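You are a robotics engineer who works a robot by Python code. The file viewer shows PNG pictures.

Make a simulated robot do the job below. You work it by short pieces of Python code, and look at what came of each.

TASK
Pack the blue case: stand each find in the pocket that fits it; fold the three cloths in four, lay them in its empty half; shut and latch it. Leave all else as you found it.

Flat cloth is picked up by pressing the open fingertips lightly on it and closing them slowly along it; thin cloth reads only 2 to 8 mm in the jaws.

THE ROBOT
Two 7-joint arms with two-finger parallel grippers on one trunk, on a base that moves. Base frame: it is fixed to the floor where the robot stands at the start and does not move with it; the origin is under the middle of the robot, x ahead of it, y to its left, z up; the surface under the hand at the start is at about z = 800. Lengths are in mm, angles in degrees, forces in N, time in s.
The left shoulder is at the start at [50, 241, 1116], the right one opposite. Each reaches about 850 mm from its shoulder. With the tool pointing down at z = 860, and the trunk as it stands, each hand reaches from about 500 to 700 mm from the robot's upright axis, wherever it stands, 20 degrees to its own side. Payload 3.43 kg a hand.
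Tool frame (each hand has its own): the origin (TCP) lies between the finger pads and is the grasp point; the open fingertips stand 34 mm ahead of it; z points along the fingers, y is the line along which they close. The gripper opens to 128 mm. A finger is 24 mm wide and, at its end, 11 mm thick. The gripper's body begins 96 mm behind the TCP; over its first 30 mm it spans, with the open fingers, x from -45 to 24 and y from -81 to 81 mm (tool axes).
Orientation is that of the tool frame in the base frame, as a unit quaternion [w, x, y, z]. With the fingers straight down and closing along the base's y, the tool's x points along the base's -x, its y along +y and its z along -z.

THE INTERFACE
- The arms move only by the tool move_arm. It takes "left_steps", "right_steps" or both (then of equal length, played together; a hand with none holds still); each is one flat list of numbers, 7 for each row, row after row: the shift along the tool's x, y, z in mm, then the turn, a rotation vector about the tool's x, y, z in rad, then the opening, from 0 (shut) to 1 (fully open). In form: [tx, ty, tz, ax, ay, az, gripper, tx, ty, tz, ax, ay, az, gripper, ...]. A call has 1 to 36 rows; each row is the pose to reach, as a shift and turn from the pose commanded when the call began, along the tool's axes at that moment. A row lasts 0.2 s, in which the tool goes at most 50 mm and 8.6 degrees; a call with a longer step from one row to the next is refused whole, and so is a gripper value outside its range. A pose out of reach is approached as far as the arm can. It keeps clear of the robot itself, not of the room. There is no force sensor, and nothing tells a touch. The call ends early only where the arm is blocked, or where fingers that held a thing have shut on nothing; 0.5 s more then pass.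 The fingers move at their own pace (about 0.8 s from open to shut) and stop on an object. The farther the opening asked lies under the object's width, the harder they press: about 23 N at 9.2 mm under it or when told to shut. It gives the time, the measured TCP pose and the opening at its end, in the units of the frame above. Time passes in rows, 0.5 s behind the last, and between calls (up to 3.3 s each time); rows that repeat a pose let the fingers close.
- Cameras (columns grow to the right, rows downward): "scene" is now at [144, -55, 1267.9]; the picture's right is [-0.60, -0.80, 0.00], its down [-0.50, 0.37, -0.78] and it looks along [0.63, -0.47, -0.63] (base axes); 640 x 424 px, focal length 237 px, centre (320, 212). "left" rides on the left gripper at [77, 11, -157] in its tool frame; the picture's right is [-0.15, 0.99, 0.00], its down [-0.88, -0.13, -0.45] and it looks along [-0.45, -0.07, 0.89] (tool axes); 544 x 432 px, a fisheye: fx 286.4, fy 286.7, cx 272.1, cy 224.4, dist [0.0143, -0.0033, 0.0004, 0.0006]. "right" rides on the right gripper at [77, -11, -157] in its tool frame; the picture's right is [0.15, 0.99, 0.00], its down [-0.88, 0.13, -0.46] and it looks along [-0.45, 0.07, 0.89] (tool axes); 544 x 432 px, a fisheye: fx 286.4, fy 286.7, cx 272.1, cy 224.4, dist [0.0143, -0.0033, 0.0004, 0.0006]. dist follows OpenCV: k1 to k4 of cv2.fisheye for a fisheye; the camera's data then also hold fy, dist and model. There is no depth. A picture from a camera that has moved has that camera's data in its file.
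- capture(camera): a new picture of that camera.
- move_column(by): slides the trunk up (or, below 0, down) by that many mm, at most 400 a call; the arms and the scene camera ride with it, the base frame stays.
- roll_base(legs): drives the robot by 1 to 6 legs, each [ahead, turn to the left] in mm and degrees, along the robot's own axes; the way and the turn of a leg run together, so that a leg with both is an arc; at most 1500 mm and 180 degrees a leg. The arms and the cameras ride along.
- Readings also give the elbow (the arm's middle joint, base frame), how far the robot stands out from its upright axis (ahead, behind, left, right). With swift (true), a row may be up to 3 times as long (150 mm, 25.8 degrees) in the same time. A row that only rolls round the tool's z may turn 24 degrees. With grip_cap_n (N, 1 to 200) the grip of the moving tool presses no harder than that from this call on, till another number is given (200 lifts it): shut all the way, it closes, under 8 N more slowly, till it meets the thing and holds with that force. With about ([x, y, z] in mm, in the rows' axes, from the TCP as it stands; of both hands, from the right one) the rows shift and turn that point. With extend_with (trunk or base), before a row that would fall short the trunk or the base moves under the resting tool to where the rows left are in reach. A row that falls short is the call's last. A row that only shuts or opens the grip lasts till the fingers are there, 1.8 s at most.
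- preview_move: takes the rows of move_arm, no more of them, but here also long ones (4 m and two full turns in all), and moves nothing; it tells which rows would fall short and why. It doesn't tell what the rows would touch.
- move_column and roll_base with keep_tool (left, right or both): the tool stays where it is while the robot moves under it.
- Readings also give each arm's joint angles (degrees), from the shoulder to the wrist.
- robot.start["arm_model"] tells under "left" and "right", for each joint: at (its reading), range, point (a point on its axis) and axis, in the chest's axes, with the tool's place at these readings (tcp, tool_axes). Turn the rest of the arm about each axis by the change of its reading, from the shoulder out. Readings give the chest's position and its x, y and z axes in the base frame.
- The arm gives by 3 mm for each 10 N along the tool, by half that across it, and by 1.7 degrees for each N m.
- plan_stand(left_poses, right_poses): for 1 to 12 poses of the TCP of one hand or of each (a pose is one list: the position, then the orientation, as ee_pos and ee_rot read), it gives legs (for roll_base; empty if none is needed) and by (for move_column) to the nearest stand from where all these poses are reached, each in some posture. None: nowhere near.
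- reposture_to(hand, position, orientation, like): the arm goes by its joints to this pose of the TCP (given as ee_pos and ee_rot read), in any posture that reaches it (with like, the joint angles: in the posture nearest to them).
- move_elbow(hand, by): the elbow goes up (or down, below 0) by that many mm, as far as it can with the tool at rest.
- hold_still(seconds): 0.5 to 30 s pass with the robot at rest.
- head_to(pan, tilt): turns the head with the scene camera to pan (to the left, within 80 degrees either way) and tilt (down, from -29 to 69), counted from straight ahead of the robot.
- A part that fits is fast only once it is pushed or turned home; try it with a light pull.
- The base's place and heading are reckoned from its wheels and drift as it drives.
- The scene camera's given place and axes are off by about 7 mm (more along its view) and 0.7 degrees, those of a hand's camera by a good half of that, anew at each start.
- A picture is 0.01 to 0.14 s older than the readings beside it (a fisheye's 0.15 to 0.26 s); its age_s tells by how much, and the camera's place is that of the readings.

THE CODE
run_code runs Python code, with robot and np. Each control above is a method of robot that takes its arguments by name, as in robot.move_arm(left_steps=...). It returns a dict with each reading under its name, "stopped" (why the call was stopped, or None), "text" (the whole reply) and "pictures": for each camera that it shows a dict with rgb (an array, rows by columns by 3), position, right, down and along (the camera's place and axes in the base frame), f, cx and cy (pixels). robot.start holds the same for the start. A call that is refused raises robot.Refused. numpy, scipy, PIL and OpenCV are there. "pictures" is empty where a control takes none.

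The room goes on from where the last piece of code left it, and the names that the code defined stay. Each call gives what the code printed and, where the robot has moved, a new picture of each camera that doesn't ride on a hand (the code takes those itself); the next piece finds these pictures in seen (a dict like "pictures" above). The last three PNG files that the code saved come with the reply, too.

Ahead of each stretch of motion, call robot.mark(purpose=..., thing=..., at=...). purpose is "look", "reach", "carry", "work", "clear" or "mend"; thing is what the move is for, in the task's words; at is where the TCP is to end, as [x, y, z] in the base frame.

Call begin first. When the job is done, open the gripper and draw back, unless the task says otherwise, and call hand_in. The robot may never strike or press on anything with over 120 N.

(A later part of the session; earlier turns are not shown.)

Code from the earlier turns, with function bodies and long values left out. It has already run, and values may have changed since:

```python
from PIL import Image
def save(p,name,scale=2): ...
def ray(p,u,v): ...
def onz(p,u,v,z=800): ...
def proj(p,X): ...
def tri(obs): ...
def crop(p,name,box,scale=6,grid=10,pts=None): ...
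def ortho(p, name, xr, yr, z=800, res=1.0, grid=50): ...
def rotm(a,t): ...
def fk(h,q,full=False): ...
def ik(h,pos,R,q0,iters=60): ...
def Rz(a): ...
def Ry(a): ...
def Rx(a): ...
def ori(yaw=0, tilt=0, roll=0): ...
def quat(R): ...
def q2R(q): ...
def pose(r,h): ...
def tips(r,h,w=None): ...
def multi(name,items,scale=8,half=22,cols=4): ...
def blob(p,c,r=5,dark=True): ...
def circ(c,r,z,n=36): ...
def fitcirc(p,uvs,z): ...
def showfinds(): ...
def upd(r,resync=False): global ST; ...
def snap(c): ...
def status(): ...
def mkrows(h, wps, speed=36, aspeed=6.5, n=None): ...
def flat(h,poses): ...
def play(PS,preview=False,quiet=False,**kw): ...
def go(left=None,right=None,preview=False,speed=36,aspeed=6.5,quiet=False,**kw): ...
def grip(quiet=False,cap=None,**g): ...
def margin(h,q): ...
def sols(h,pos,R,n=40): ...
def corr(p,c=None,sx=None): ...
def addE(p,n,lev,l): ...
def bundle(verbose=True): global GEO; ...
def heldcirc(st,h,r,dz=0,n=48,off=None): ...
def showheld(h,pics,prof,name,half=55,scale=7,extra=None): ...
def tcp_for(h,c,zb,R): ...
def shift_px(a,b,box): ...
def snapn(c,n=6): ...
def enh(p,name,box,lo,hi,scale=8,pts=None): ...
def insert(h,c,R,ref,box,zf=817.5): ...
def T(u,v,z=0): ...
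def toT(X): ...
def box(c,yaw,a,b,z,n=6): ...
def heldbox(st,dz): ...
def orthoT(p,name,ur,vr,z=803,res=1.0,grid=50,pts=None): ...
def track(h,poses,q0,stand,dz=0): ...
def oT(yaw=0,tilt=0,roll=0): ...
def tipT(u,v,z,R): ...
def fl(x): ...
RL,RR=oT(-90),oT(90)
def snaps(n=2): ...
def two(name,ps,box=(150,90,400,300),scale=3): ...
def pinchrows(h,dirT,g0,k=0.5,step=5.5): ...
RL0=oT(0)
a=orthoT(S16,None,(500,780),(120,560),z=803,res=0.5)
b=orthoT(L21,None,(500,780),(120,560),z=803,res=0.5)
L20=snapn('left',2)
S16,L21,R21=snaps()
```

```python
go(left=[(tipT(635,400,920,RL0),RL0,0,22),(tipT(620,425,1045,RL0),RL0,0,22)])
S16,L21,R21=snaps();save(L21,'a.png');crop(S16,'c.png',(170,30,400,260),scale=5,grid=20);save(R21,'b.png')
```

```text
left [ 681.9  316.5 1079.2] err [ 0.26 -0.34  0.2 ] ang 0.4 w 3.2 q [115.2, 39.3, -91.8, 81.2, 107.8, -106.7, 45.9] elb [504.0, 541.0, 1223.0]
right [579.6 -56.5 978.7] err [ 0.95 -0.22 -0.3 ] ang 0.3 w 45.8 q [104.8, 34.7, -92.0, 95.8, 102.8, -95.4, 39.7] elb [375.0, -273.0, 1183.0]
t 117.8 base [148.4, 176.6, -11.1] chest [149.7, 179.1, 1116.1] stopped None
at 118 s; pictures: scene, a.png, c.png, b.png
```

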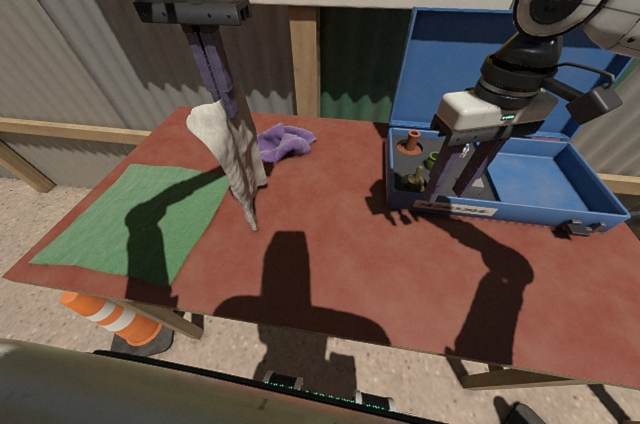

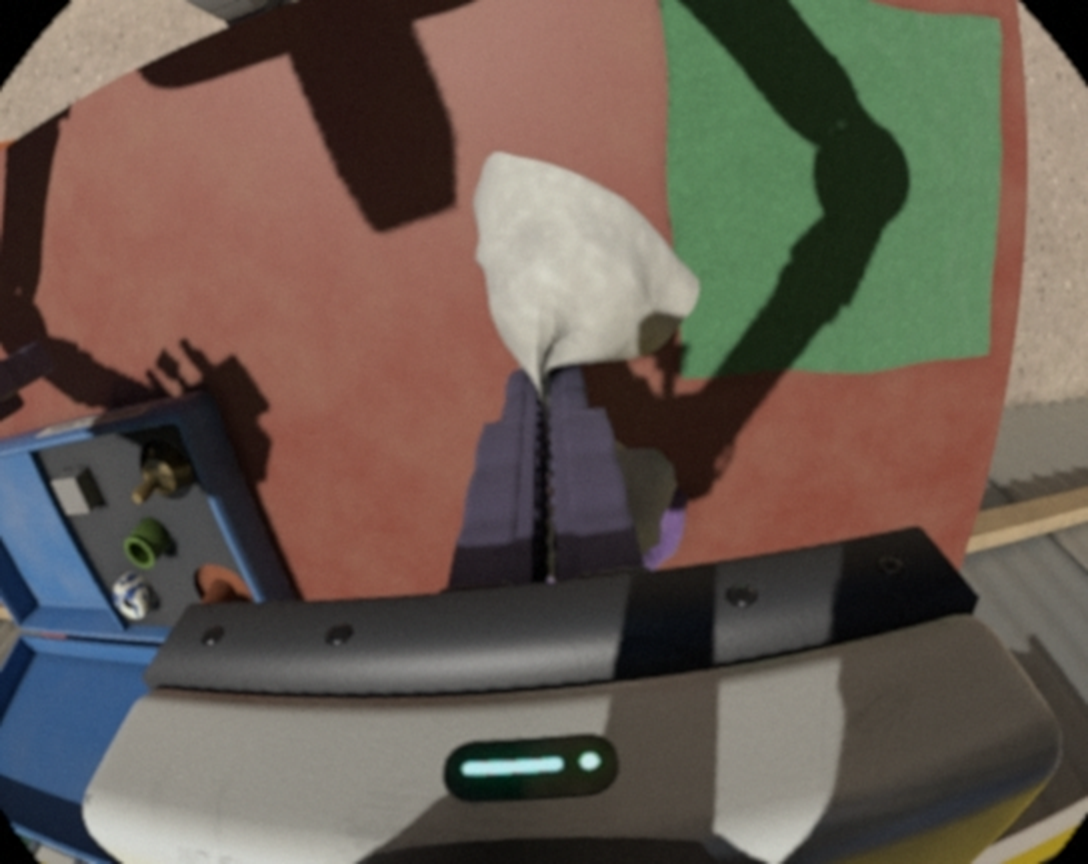

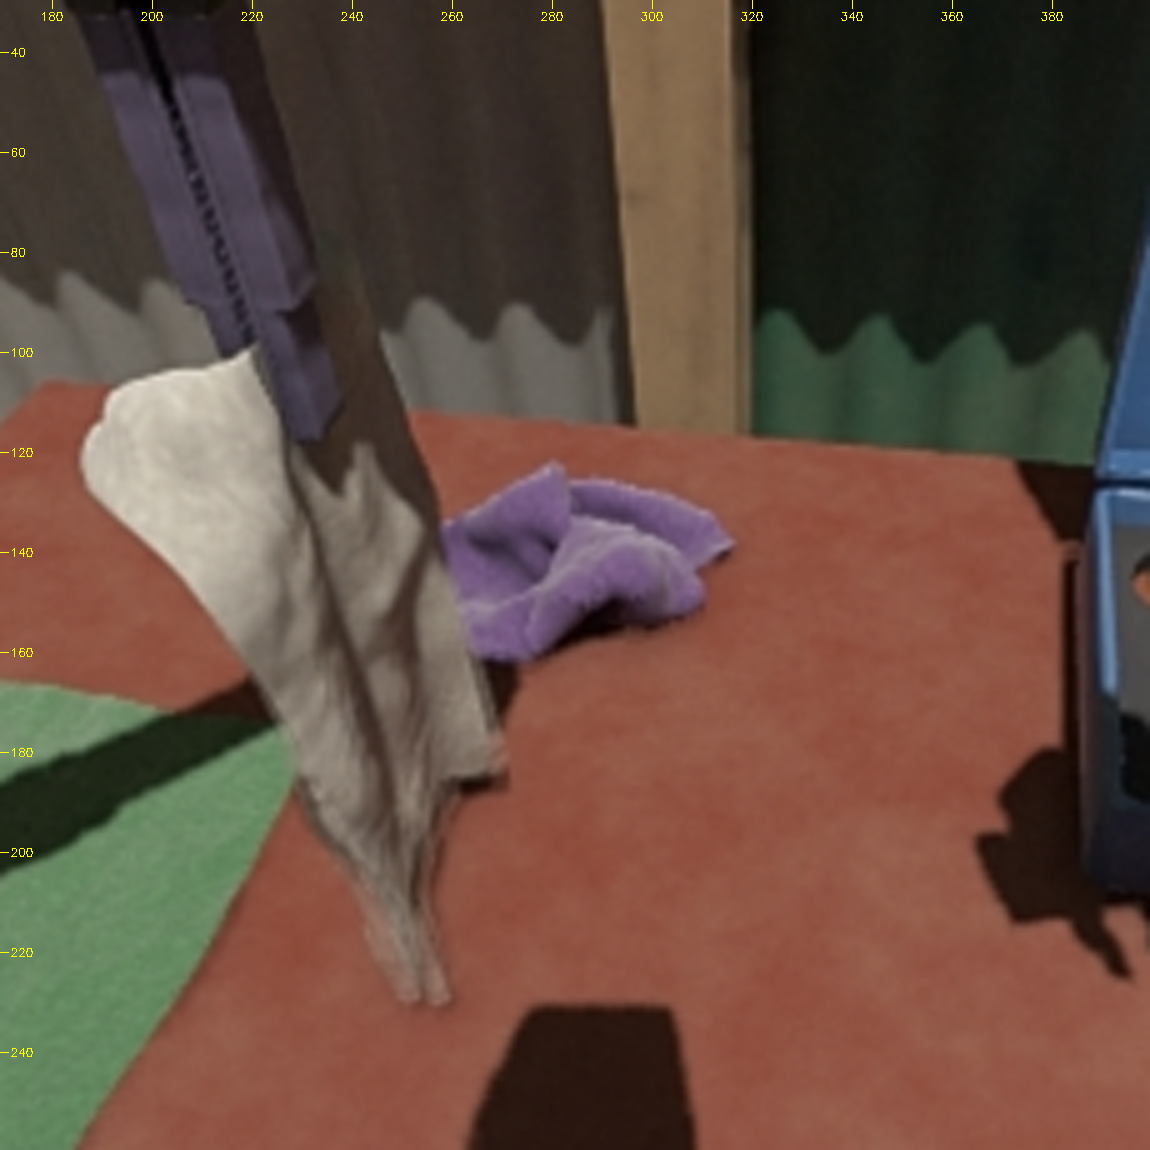

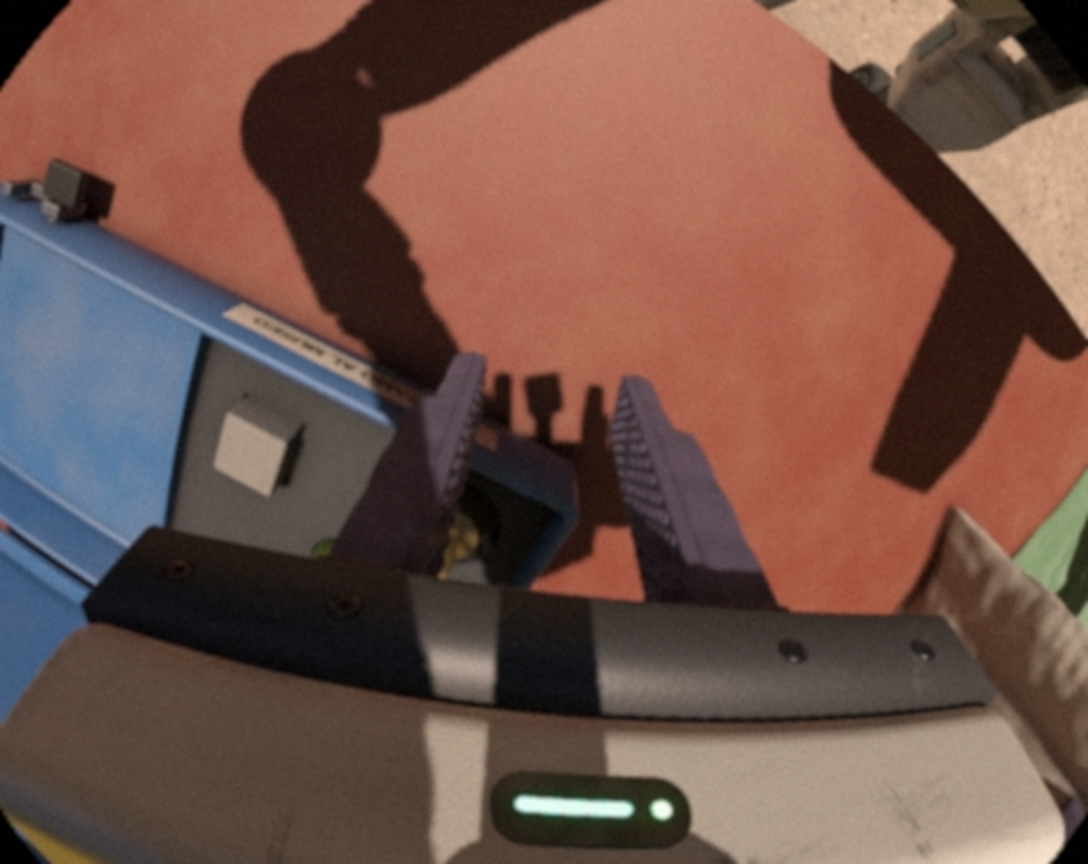

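```python
X,e=tri([(corr(S16),255,230),(corr(R21),479,254)]);print(toT(X),e)
print(toT(onz(corr(S16),270,185,803)),toT(onz(corr(S16),258,187,803)))
```

```text
[545.9  408.64 803.02] [0.1, 0.1]
[692.6  415.35 803.  ] [680.58 445.05 803.  ]
at 118 s; pictures: none, as the robot has not moved
```

```python
go(left=[(tipT(622,440,1058,RL0),RL0,0,12),(tipT(625,405,1042,RL0),RL0,0,14),(tipT(628,360,1008,RL0),RL0,0,14),(tipT(630,320,962,RL0),RL0,0,14),(tipT(630,290,922,RL0),RL0,0,14)])
S16,L21,R21=snaps();save(L21,'a.png');crop(S16,'c.png',(200,100,400,260),scale=6,grid=20)
a=orthoT(S16,None,(500,780),(200,560),z=804,res=0.5);b=orthoT(L21,None,(500,780),(200,560),z=804,res=0.5)
Image.fromarray((255*(np.hstack([a,b])/255.)**0.8).astype(np.uint8)).save('b.png')
```

```text
left [668.9 181.8 955.7] err [-0.32 -0.24 -0.3 ] ang 0.4 w 3.2 q [104.9, 23.3, -98.2, 82.0, 104.0, -89.7, 59.4] elb [543.0, 455.0, 1188.0]
right [579.6 -56.5 978.7] err [ 0.95 -0.22 -0.3 ] ang 0.3 w 45.8 q [104.8, 34.7, -91.9, 95.7, 102.8, -95.5, 39.7] elb [375.0, -273.0, 1183.0]
t 124.1 base [148.4, 176.6, -11.1] chest [149.6, 179.1, 1115.8] stopped None
at 124 s; pictures: scene, a.png, c.png, b.png
```

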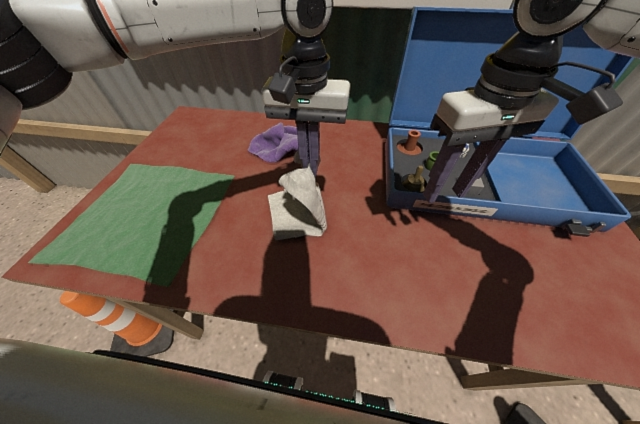

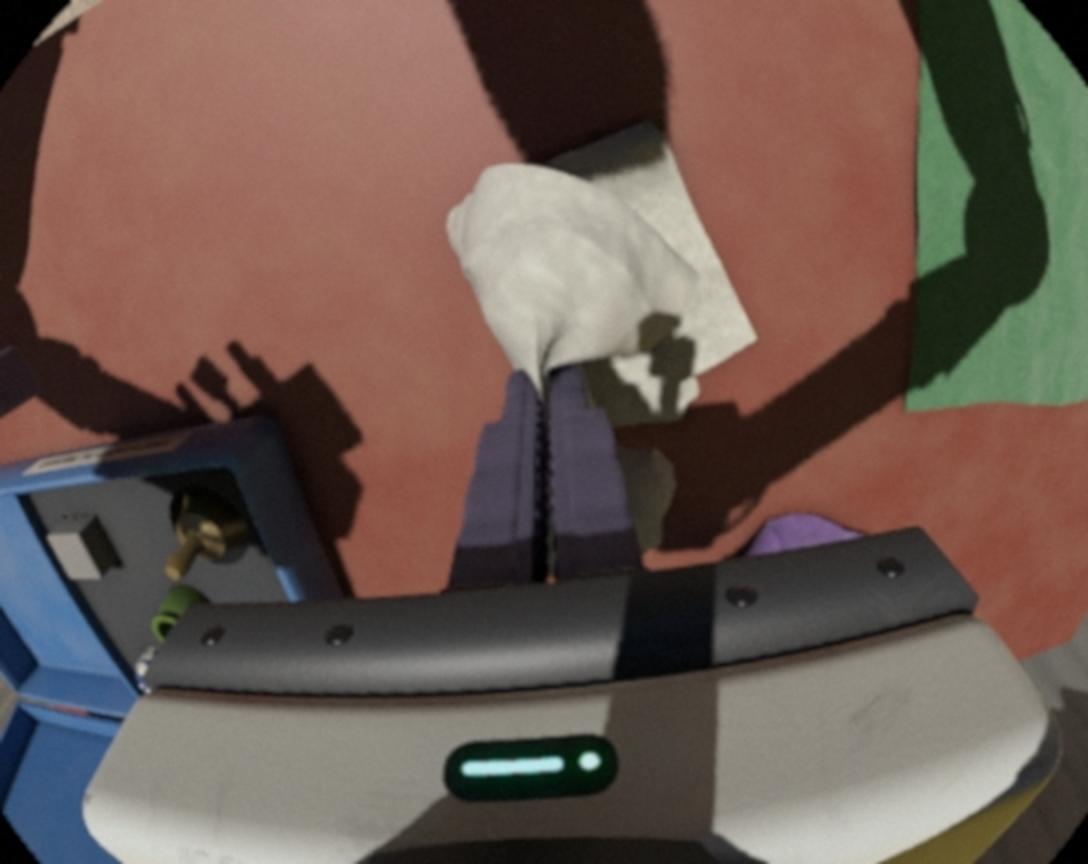

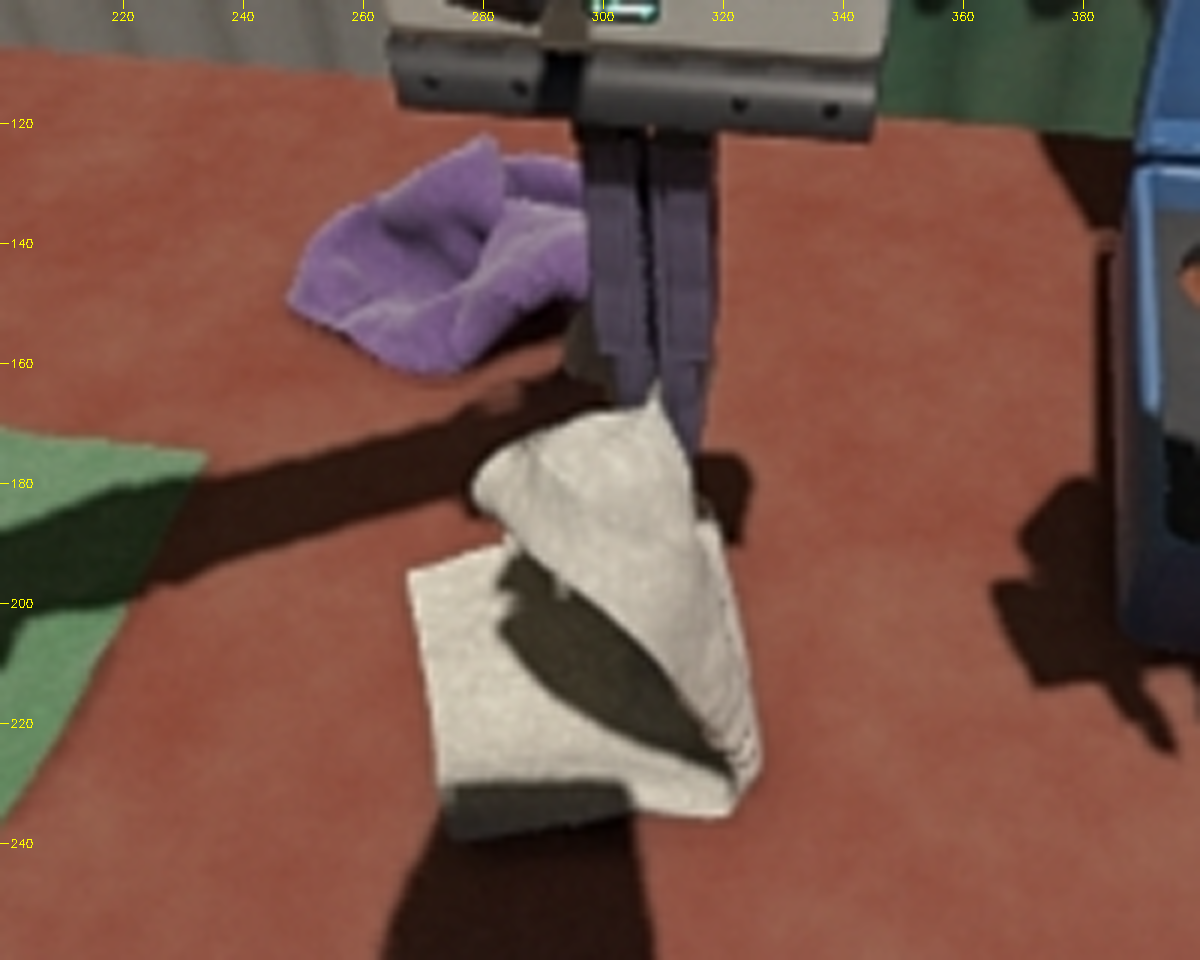

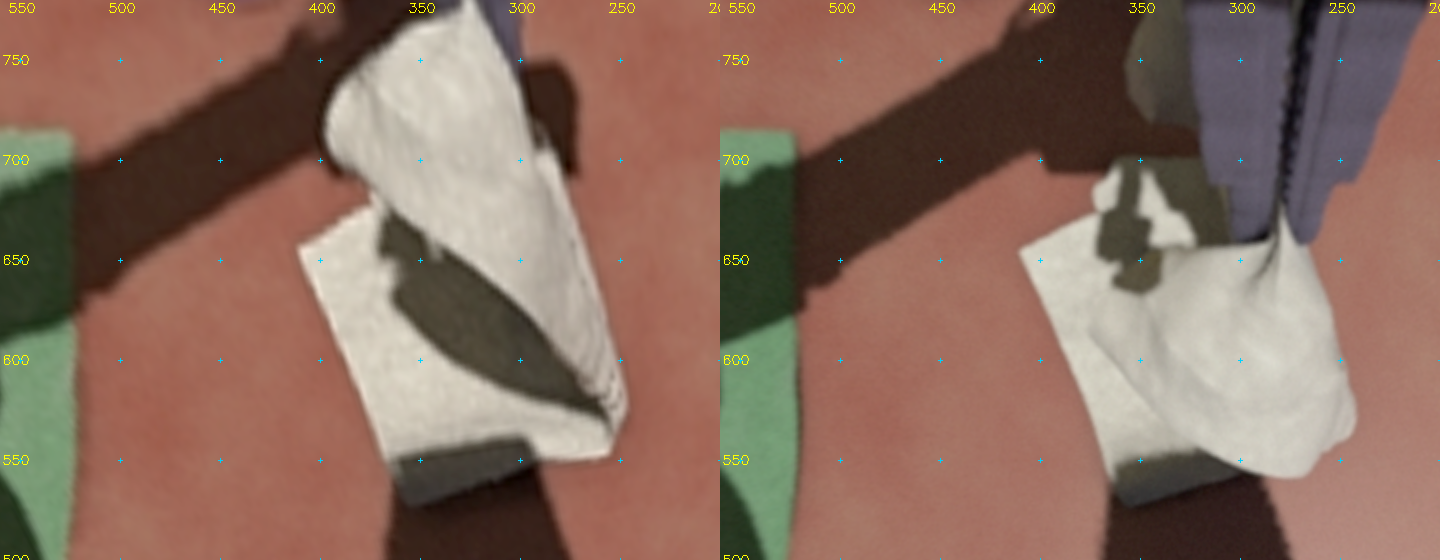

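```python
L21=snapn('left',5);L21['stand']=2
q=dict(L21);q['rgb']=(255*(L21['f32']/255)**0.7).astype(np.uint8)
crop(q,'a.png',(280,140,400,240),scale=10)
crop(R21,'b.png',(380,180,544,320),scale=7)
```

```text
at 124 s; pictures: a.png, b.png
```

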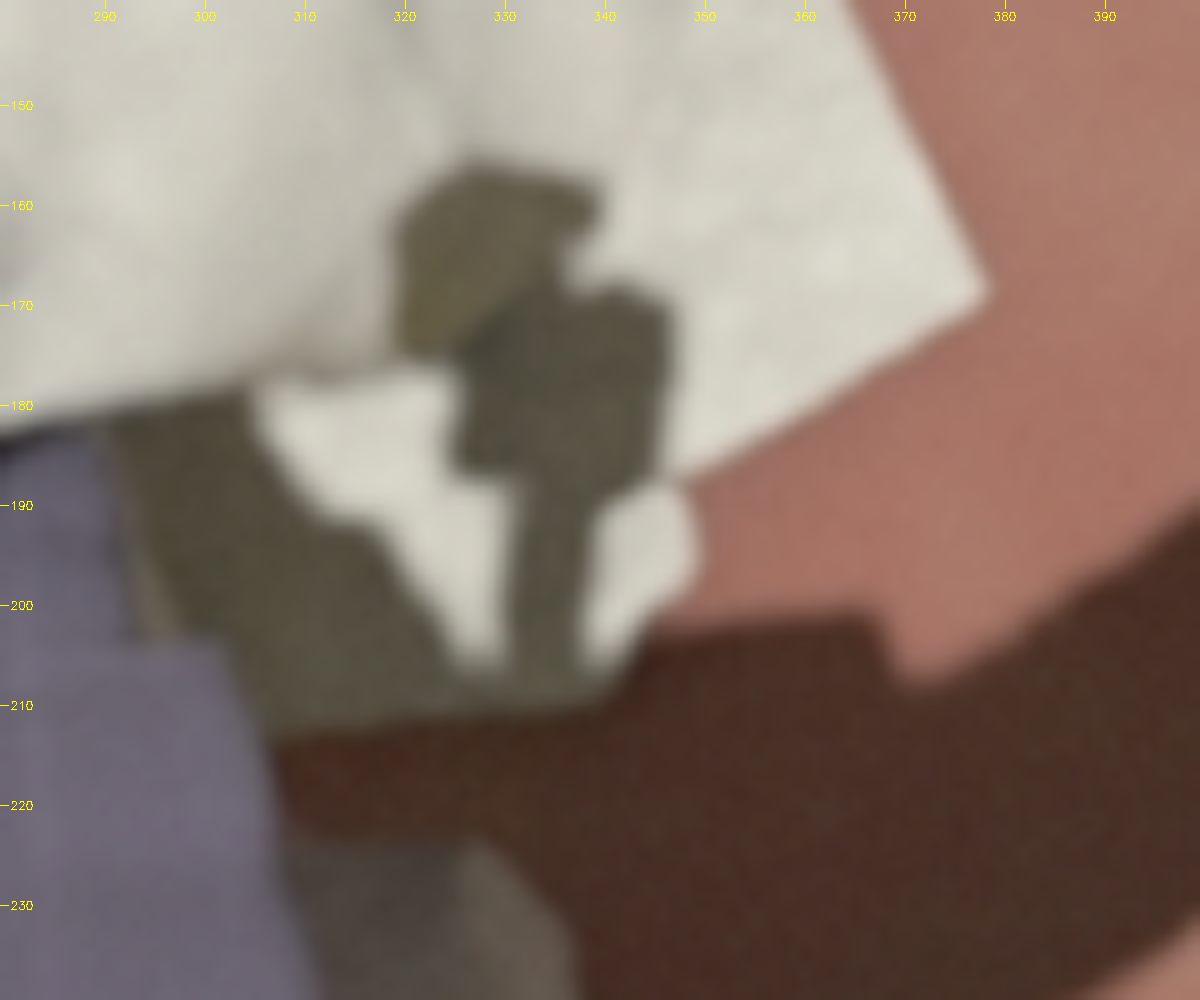

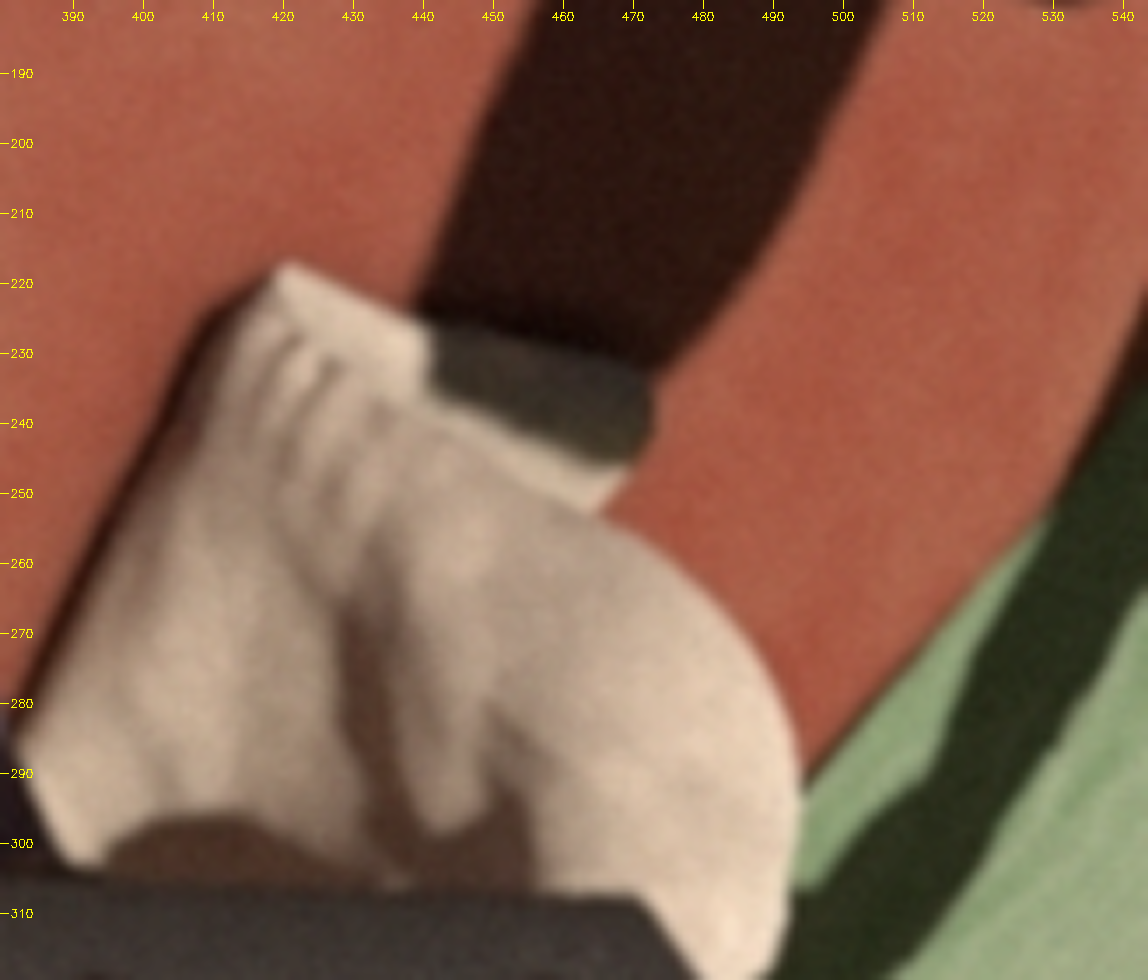

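```python
go(left=[(tipT(615,250,938,RL0),RL0,0,14),(tipT(600,190,932,RL0),RL0,0,14)])
S16,L21,R21=snaps(3);save(L21,'a.png');crop(S16,'c.png',(240,100,440,260),scale=6,grid=20)
a=orthoT(S16,None,(480,760),(100,460),z=804,res=0.5);b=orthoT(L21,None,(480,760),(100,460),z=804,res=0.5)
Image.fromarray((255*(np.hstack([a,b])/255.)**0.8).astype(np.uint8)).save('b.png')
```

```text
left [622.8  88.2 965.7] err [-0.33 -0.17 -0.3 ] ang 0.3 w 3.2 q [104.7, 9.2, -95.0, 77.2, 104.9, -90.6, 69.1] elb [544.0, 379.0, 1193.0]
right [579.6 -56.4 978.7] err [ 0.95 -0.12 -0.3 ] ang 0.4 w 45.8 q [104.8, 34.7, -92.0, 95.7, 102.8, -95.5, 39.7] elb [375.0, -273.0, 1183.0]
t 126.4 base [148.4, 176.6, -11.1] chest [149.6, 179.1, 1115.8] stopped None
at 126 s; pictures: scene, a.png, c.png, b.png
```

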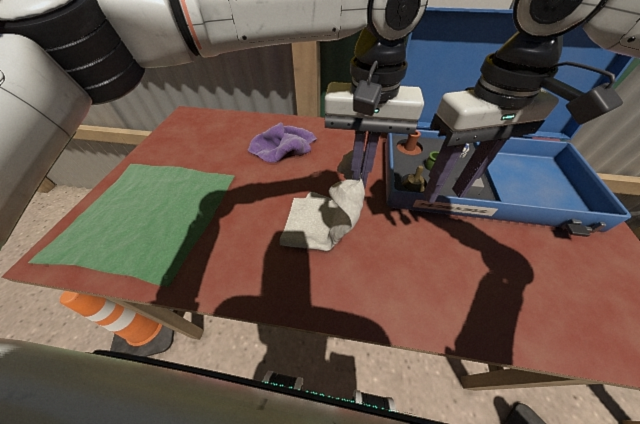

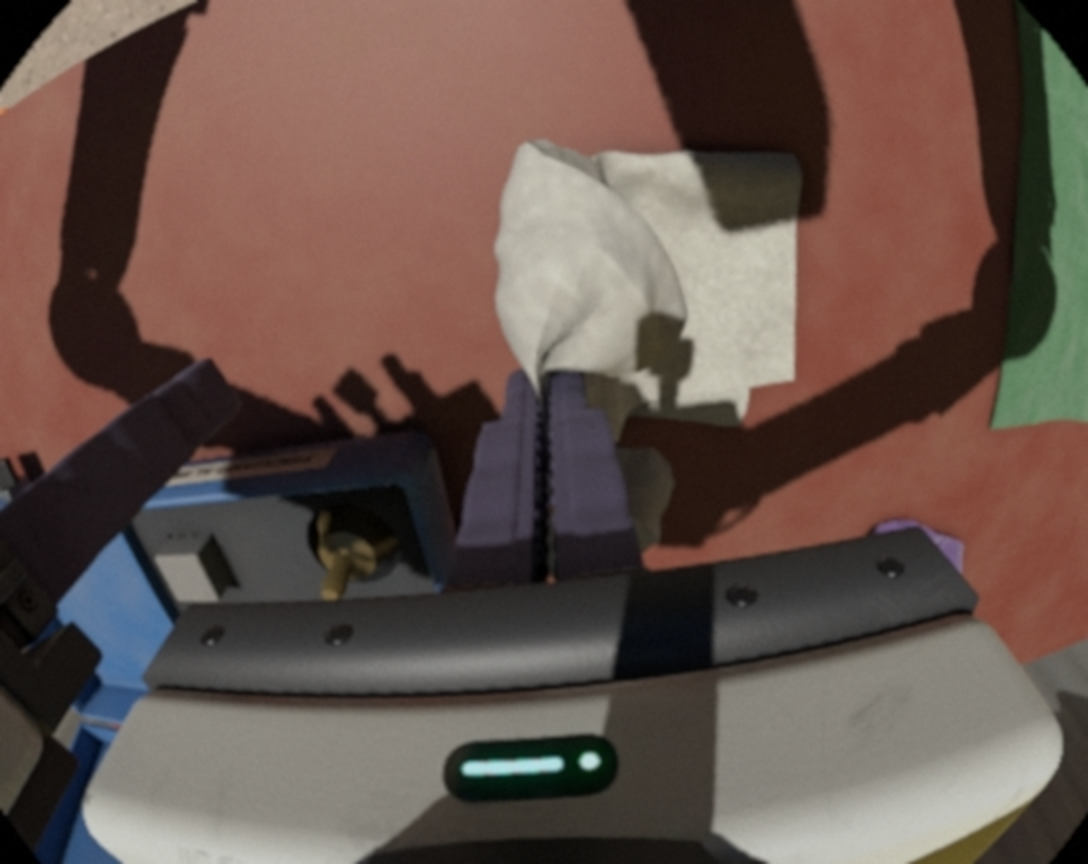

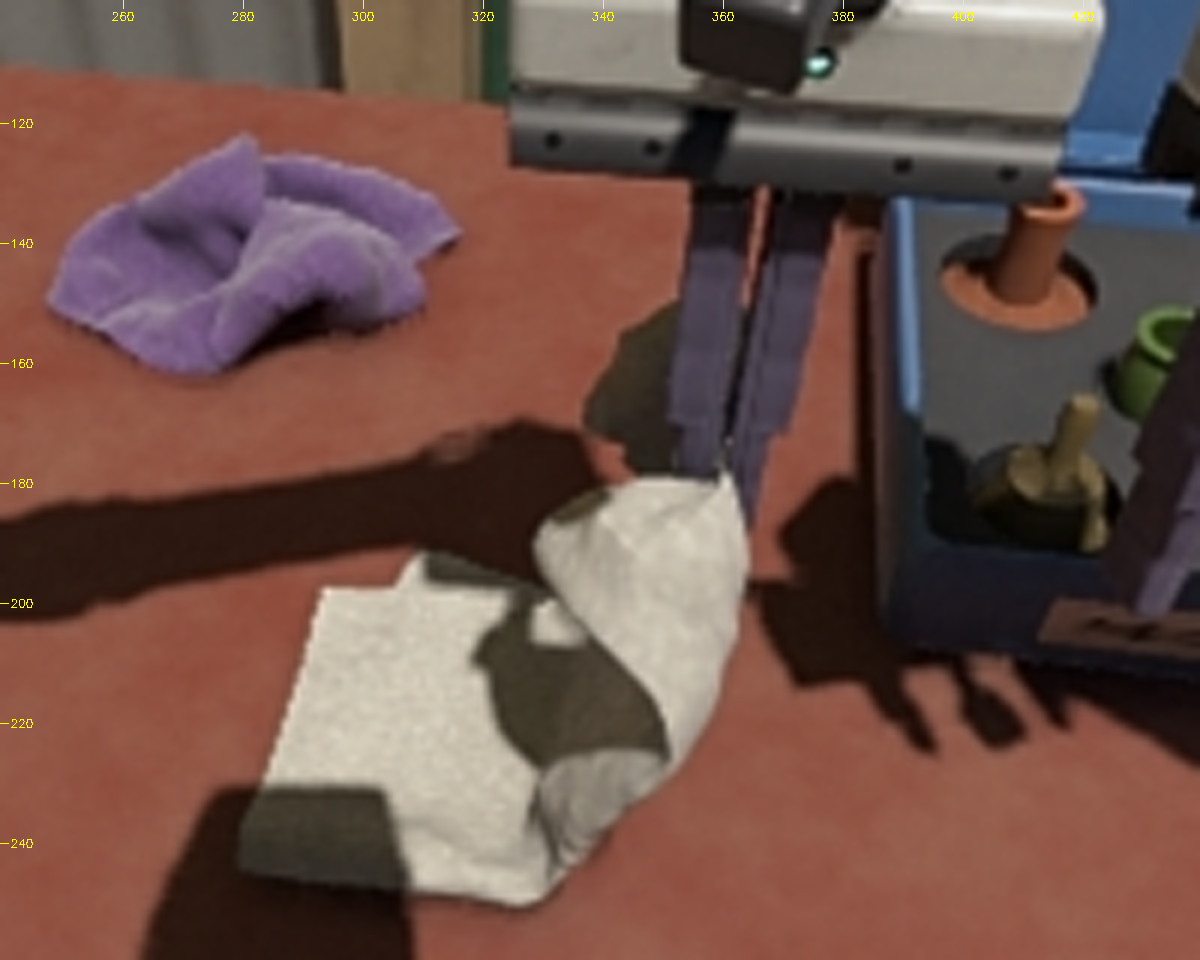

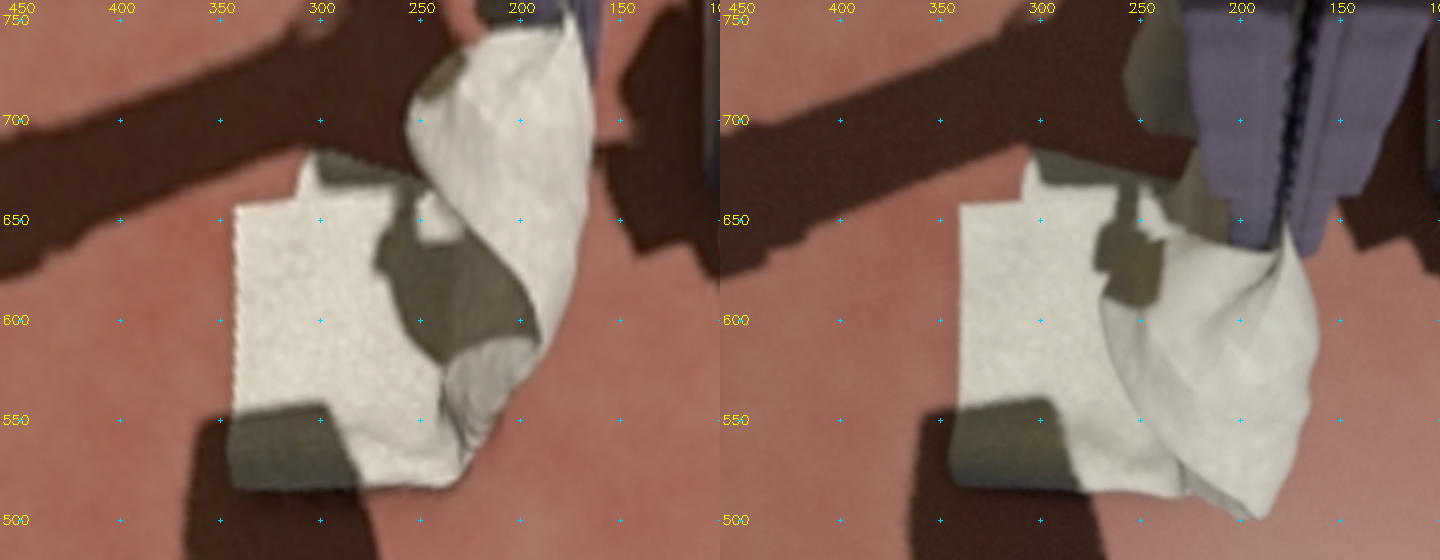

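```python
go(left=[(tipT(602,182,893,RL0),RL0,0,13),(tipT(604,208,858,RL0),RL0,0,12),(tipT(605,242,840,RL0),RL0,0,10),(tipT(605,258,828,RL0),RL0,0,8)])
S16,L21,R21=snaps(3);save(L21,'a.png');crop(S16,'c.png',(240,140,400,280),scale=7,grid=20)
a=orthoT(S16,None,(480,760),(100,460),z=808,res=0.5);b=orthoT(L21,None,(480,760),(100,460),z=808,res=0.5)
Image.fromarray((255*(np.hstack([a,b])/255.)**0.8).astype(np.uint8)).save('b.png')
```

```text
left [638.6 154.5 861.7] err [-0.69 -0.11 -0.3 ] ang 0.4 w 3.2 q [96.6, 20.5, -102.6, 87.5, 97.0, -79.9, 67.3] elb [552.0, 439.0, 1147.0]
right [579.5 -56.6 978.7] err [ 0.85 -0.32 -0.3 ] ang 0.3 w 45.8 q [104.7, 34.8, -92.0, 95.8, 102.7, -95.4, 39.7] elb [375.0, -274.0, 1184.0]
t 129.8 base [148.4, 176.6, -11.1] chest [149.6, 179.1, 1117.1] stopped None
at 130 s; pictures: scene, a.png, c.png, b.png
```

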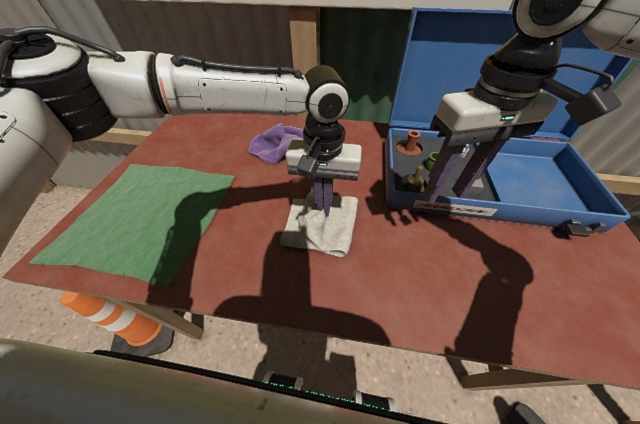

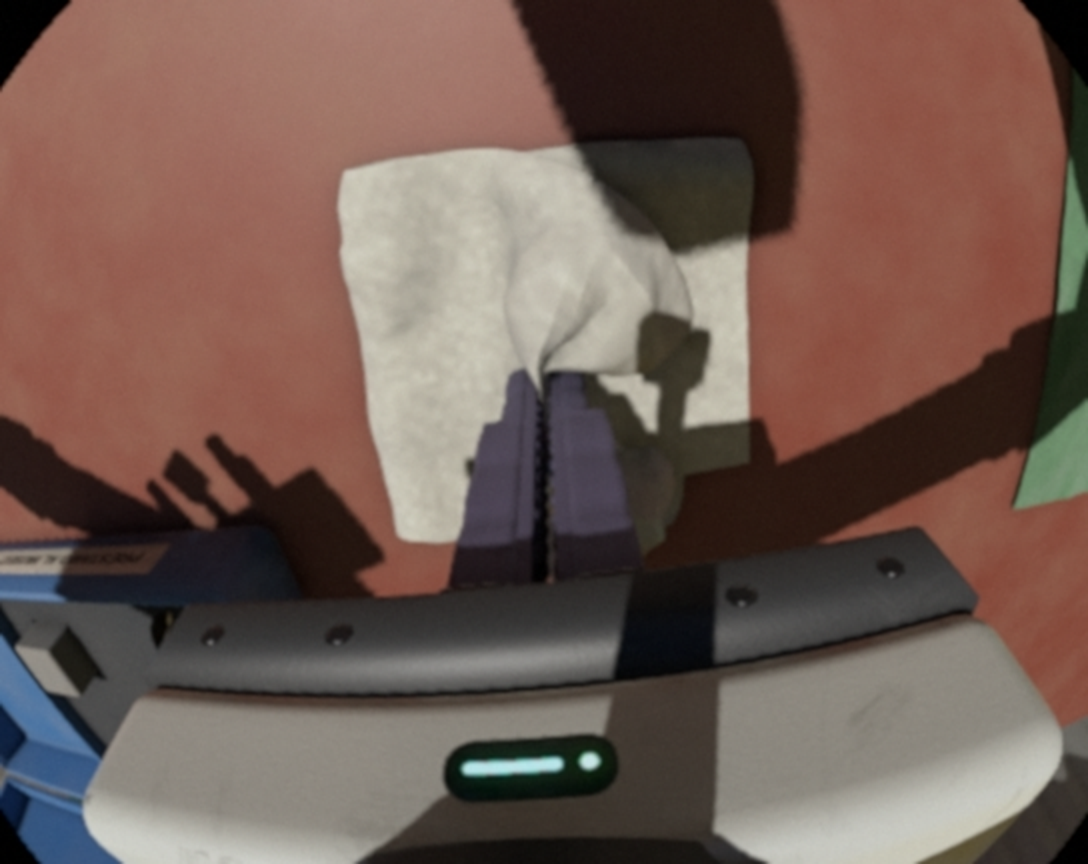

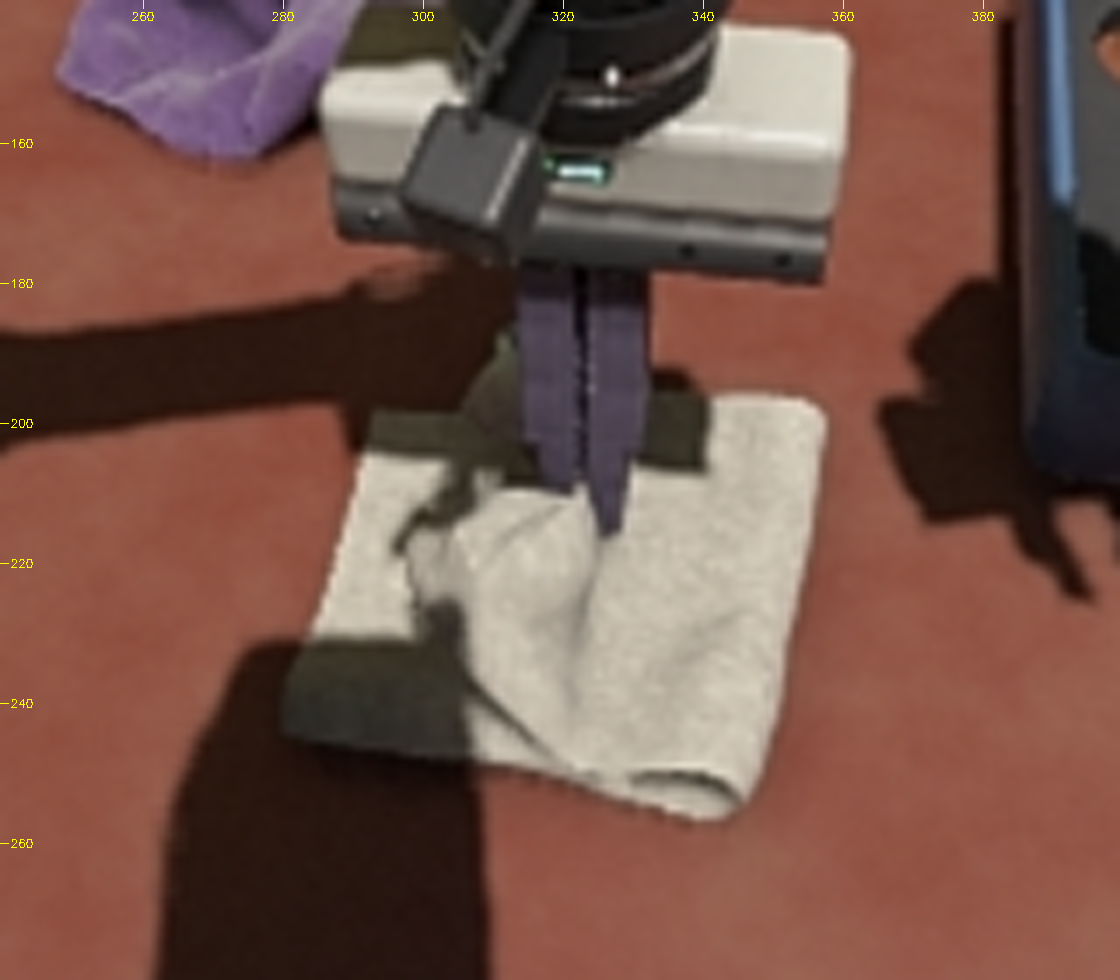

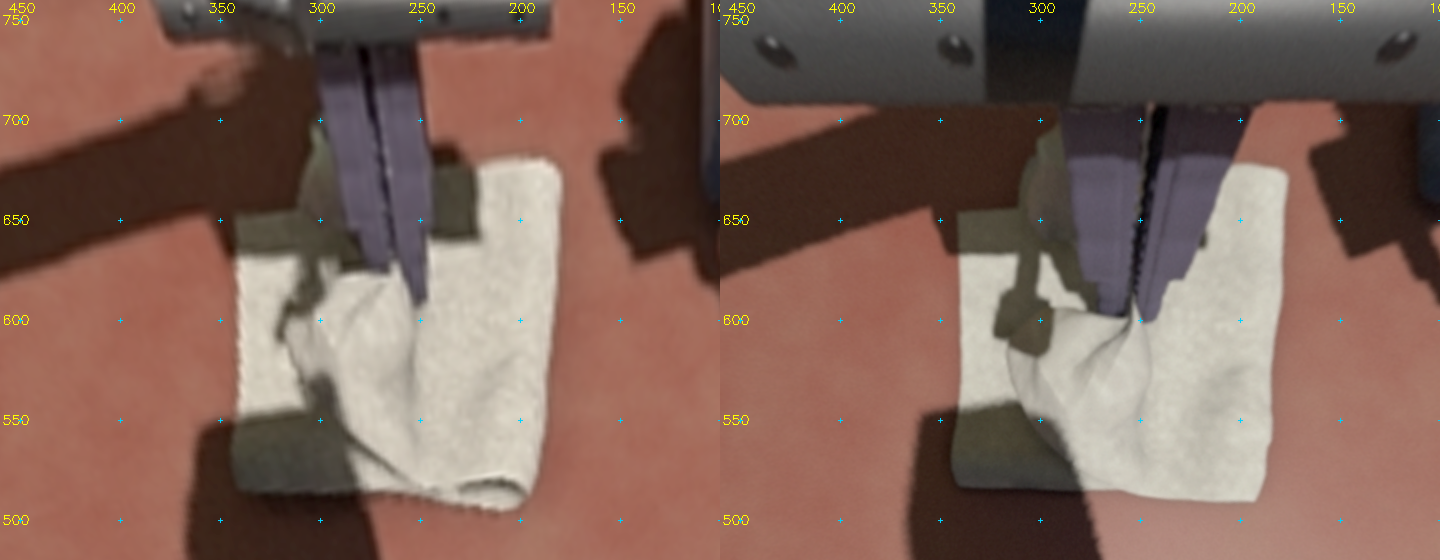

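```python
robot.mark(purpose='clear',thing='white cloth',at=fl(tipT(610,340,900,RL0)))
go(left=[(tipT(605,272,826,RL0),RL0,28,5),(tipT(605,300,828,RL0),RL0,84,9),(tipT(606,315,865,RL0),RL0,96,15),(tipT(600,370,915,RL0),RL0,96,25)])
S17,L22,R22=snaps(3);crop(S17,'c.png',(240,140,400,280),scale=7,grid=20)
a=orthoT(S17,None,(480,760),(100,460),z=808,res=0.5);b=orthoT(L22,None,(480,760),(100,460),z=808,res=0.5)
Image.fromarray((255*(np.hstack([a,b])/255.)**0.8).astype(np.uint8)).save('b.png')
```

```text
left [652.8 265.7 948.9] err [-0.04 -0.2  -0.1 ] ang 0.3 w 94.6 q [106.3, 38.8, -99.7, 96.2, 102.8, -89.2, 57.8] elb [519.0, 535.0, 1184.0]
right [579.6 -56.7 978.7] err [ 0.95 -0.42 -0.3 ] ang 0.3 w 45.8 q [104.7, 34.8, -92.0, 95.8, 102.8, -95.4, 39.7] elb [375.0, -273.0, 1183.0]
t 132.6 base [148.4, 176.6, -11.1] chest [149.7, 179.0, 1116.3] stopped None
at 133 s; pictures: scene, c.png, b.png
```

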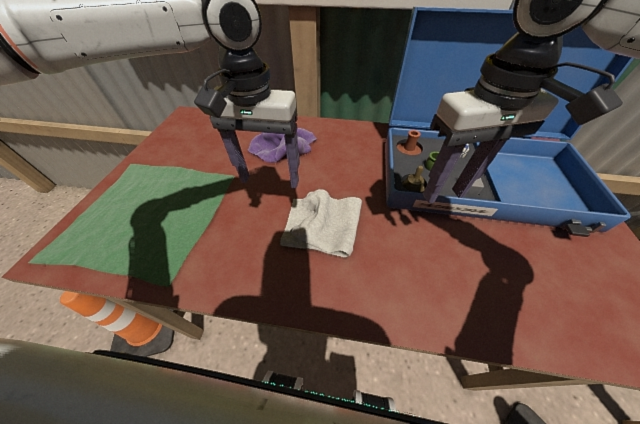

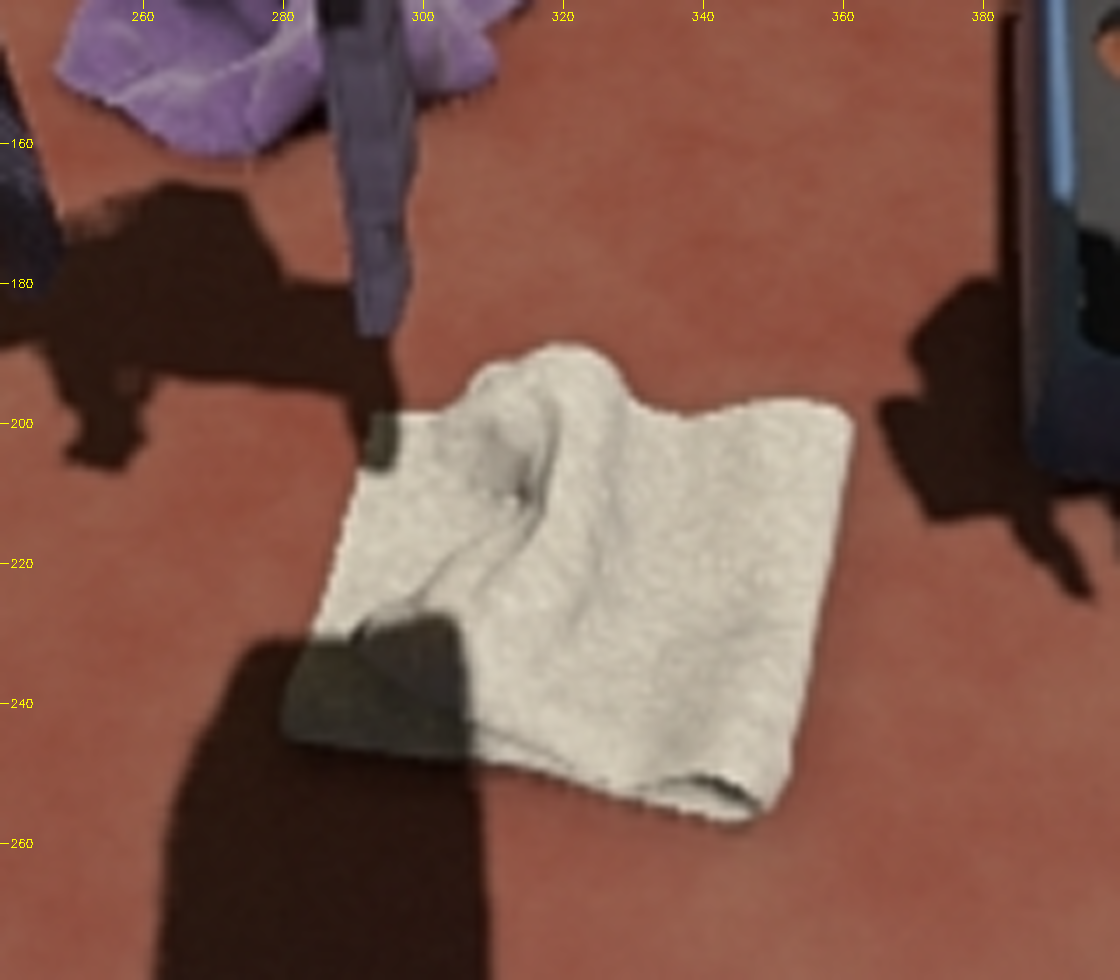

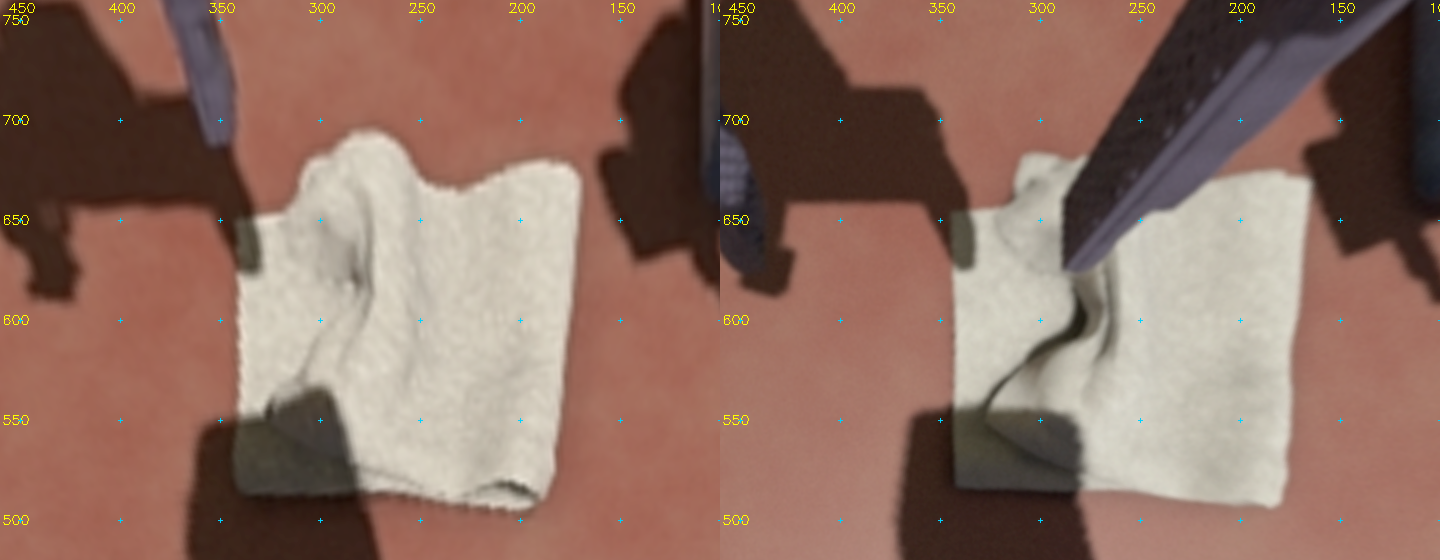

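```python
RR0=oT(0)
robot.mark(purpose='reach',thing='folded white cloth',at=fl(tipT(595,198,800,RR0)))
go(left=[(tipT(570,520,905,RL),oT(-60),120),(tipT(555,560,880,RL),RL,128)],right=[(tipT(590,170,895,RR0),RR0,62),(tipT(595,198,850,RR0),RR0,62)])
S18,L23,R23=snaps(3);save(R23,'a.png')
a=orthoT(S18,None,(480,760),(100,460),z=812,res=0.5);b=orthoT(R23,None,(480,760),(100,460),z=812,res=0.5)
Image.fromarray((255*(np.hstack([a,b])/255.)**0.8).astype(np.uint8)).save('b.png')
```

```text
left [639.6 460.7 913.6] err [-0.22 -0.02 -0.4 ] ang 0.4 w 126.6 q [103.2, 70.2, -99.9, 105.5, 95.2, -91.2, -53.8] elb [418.0, 663.0, 1142.0]
right [620.3  96.8 883.3] err [ 0.78 -0.28 -0.7 ] ang 0.2 w 62.0 q [96.2, 8.3, -98.1, 79.2, 97.5, -84.1, 68.6] elb [451.0, -150.0, 1147.0]
t 135.8 base [148.4, 176.6, -11.1] chest [149.6, 179.2, 1116.9] stopped None
at 136 s; pictures: scene, a.png, b.png
```

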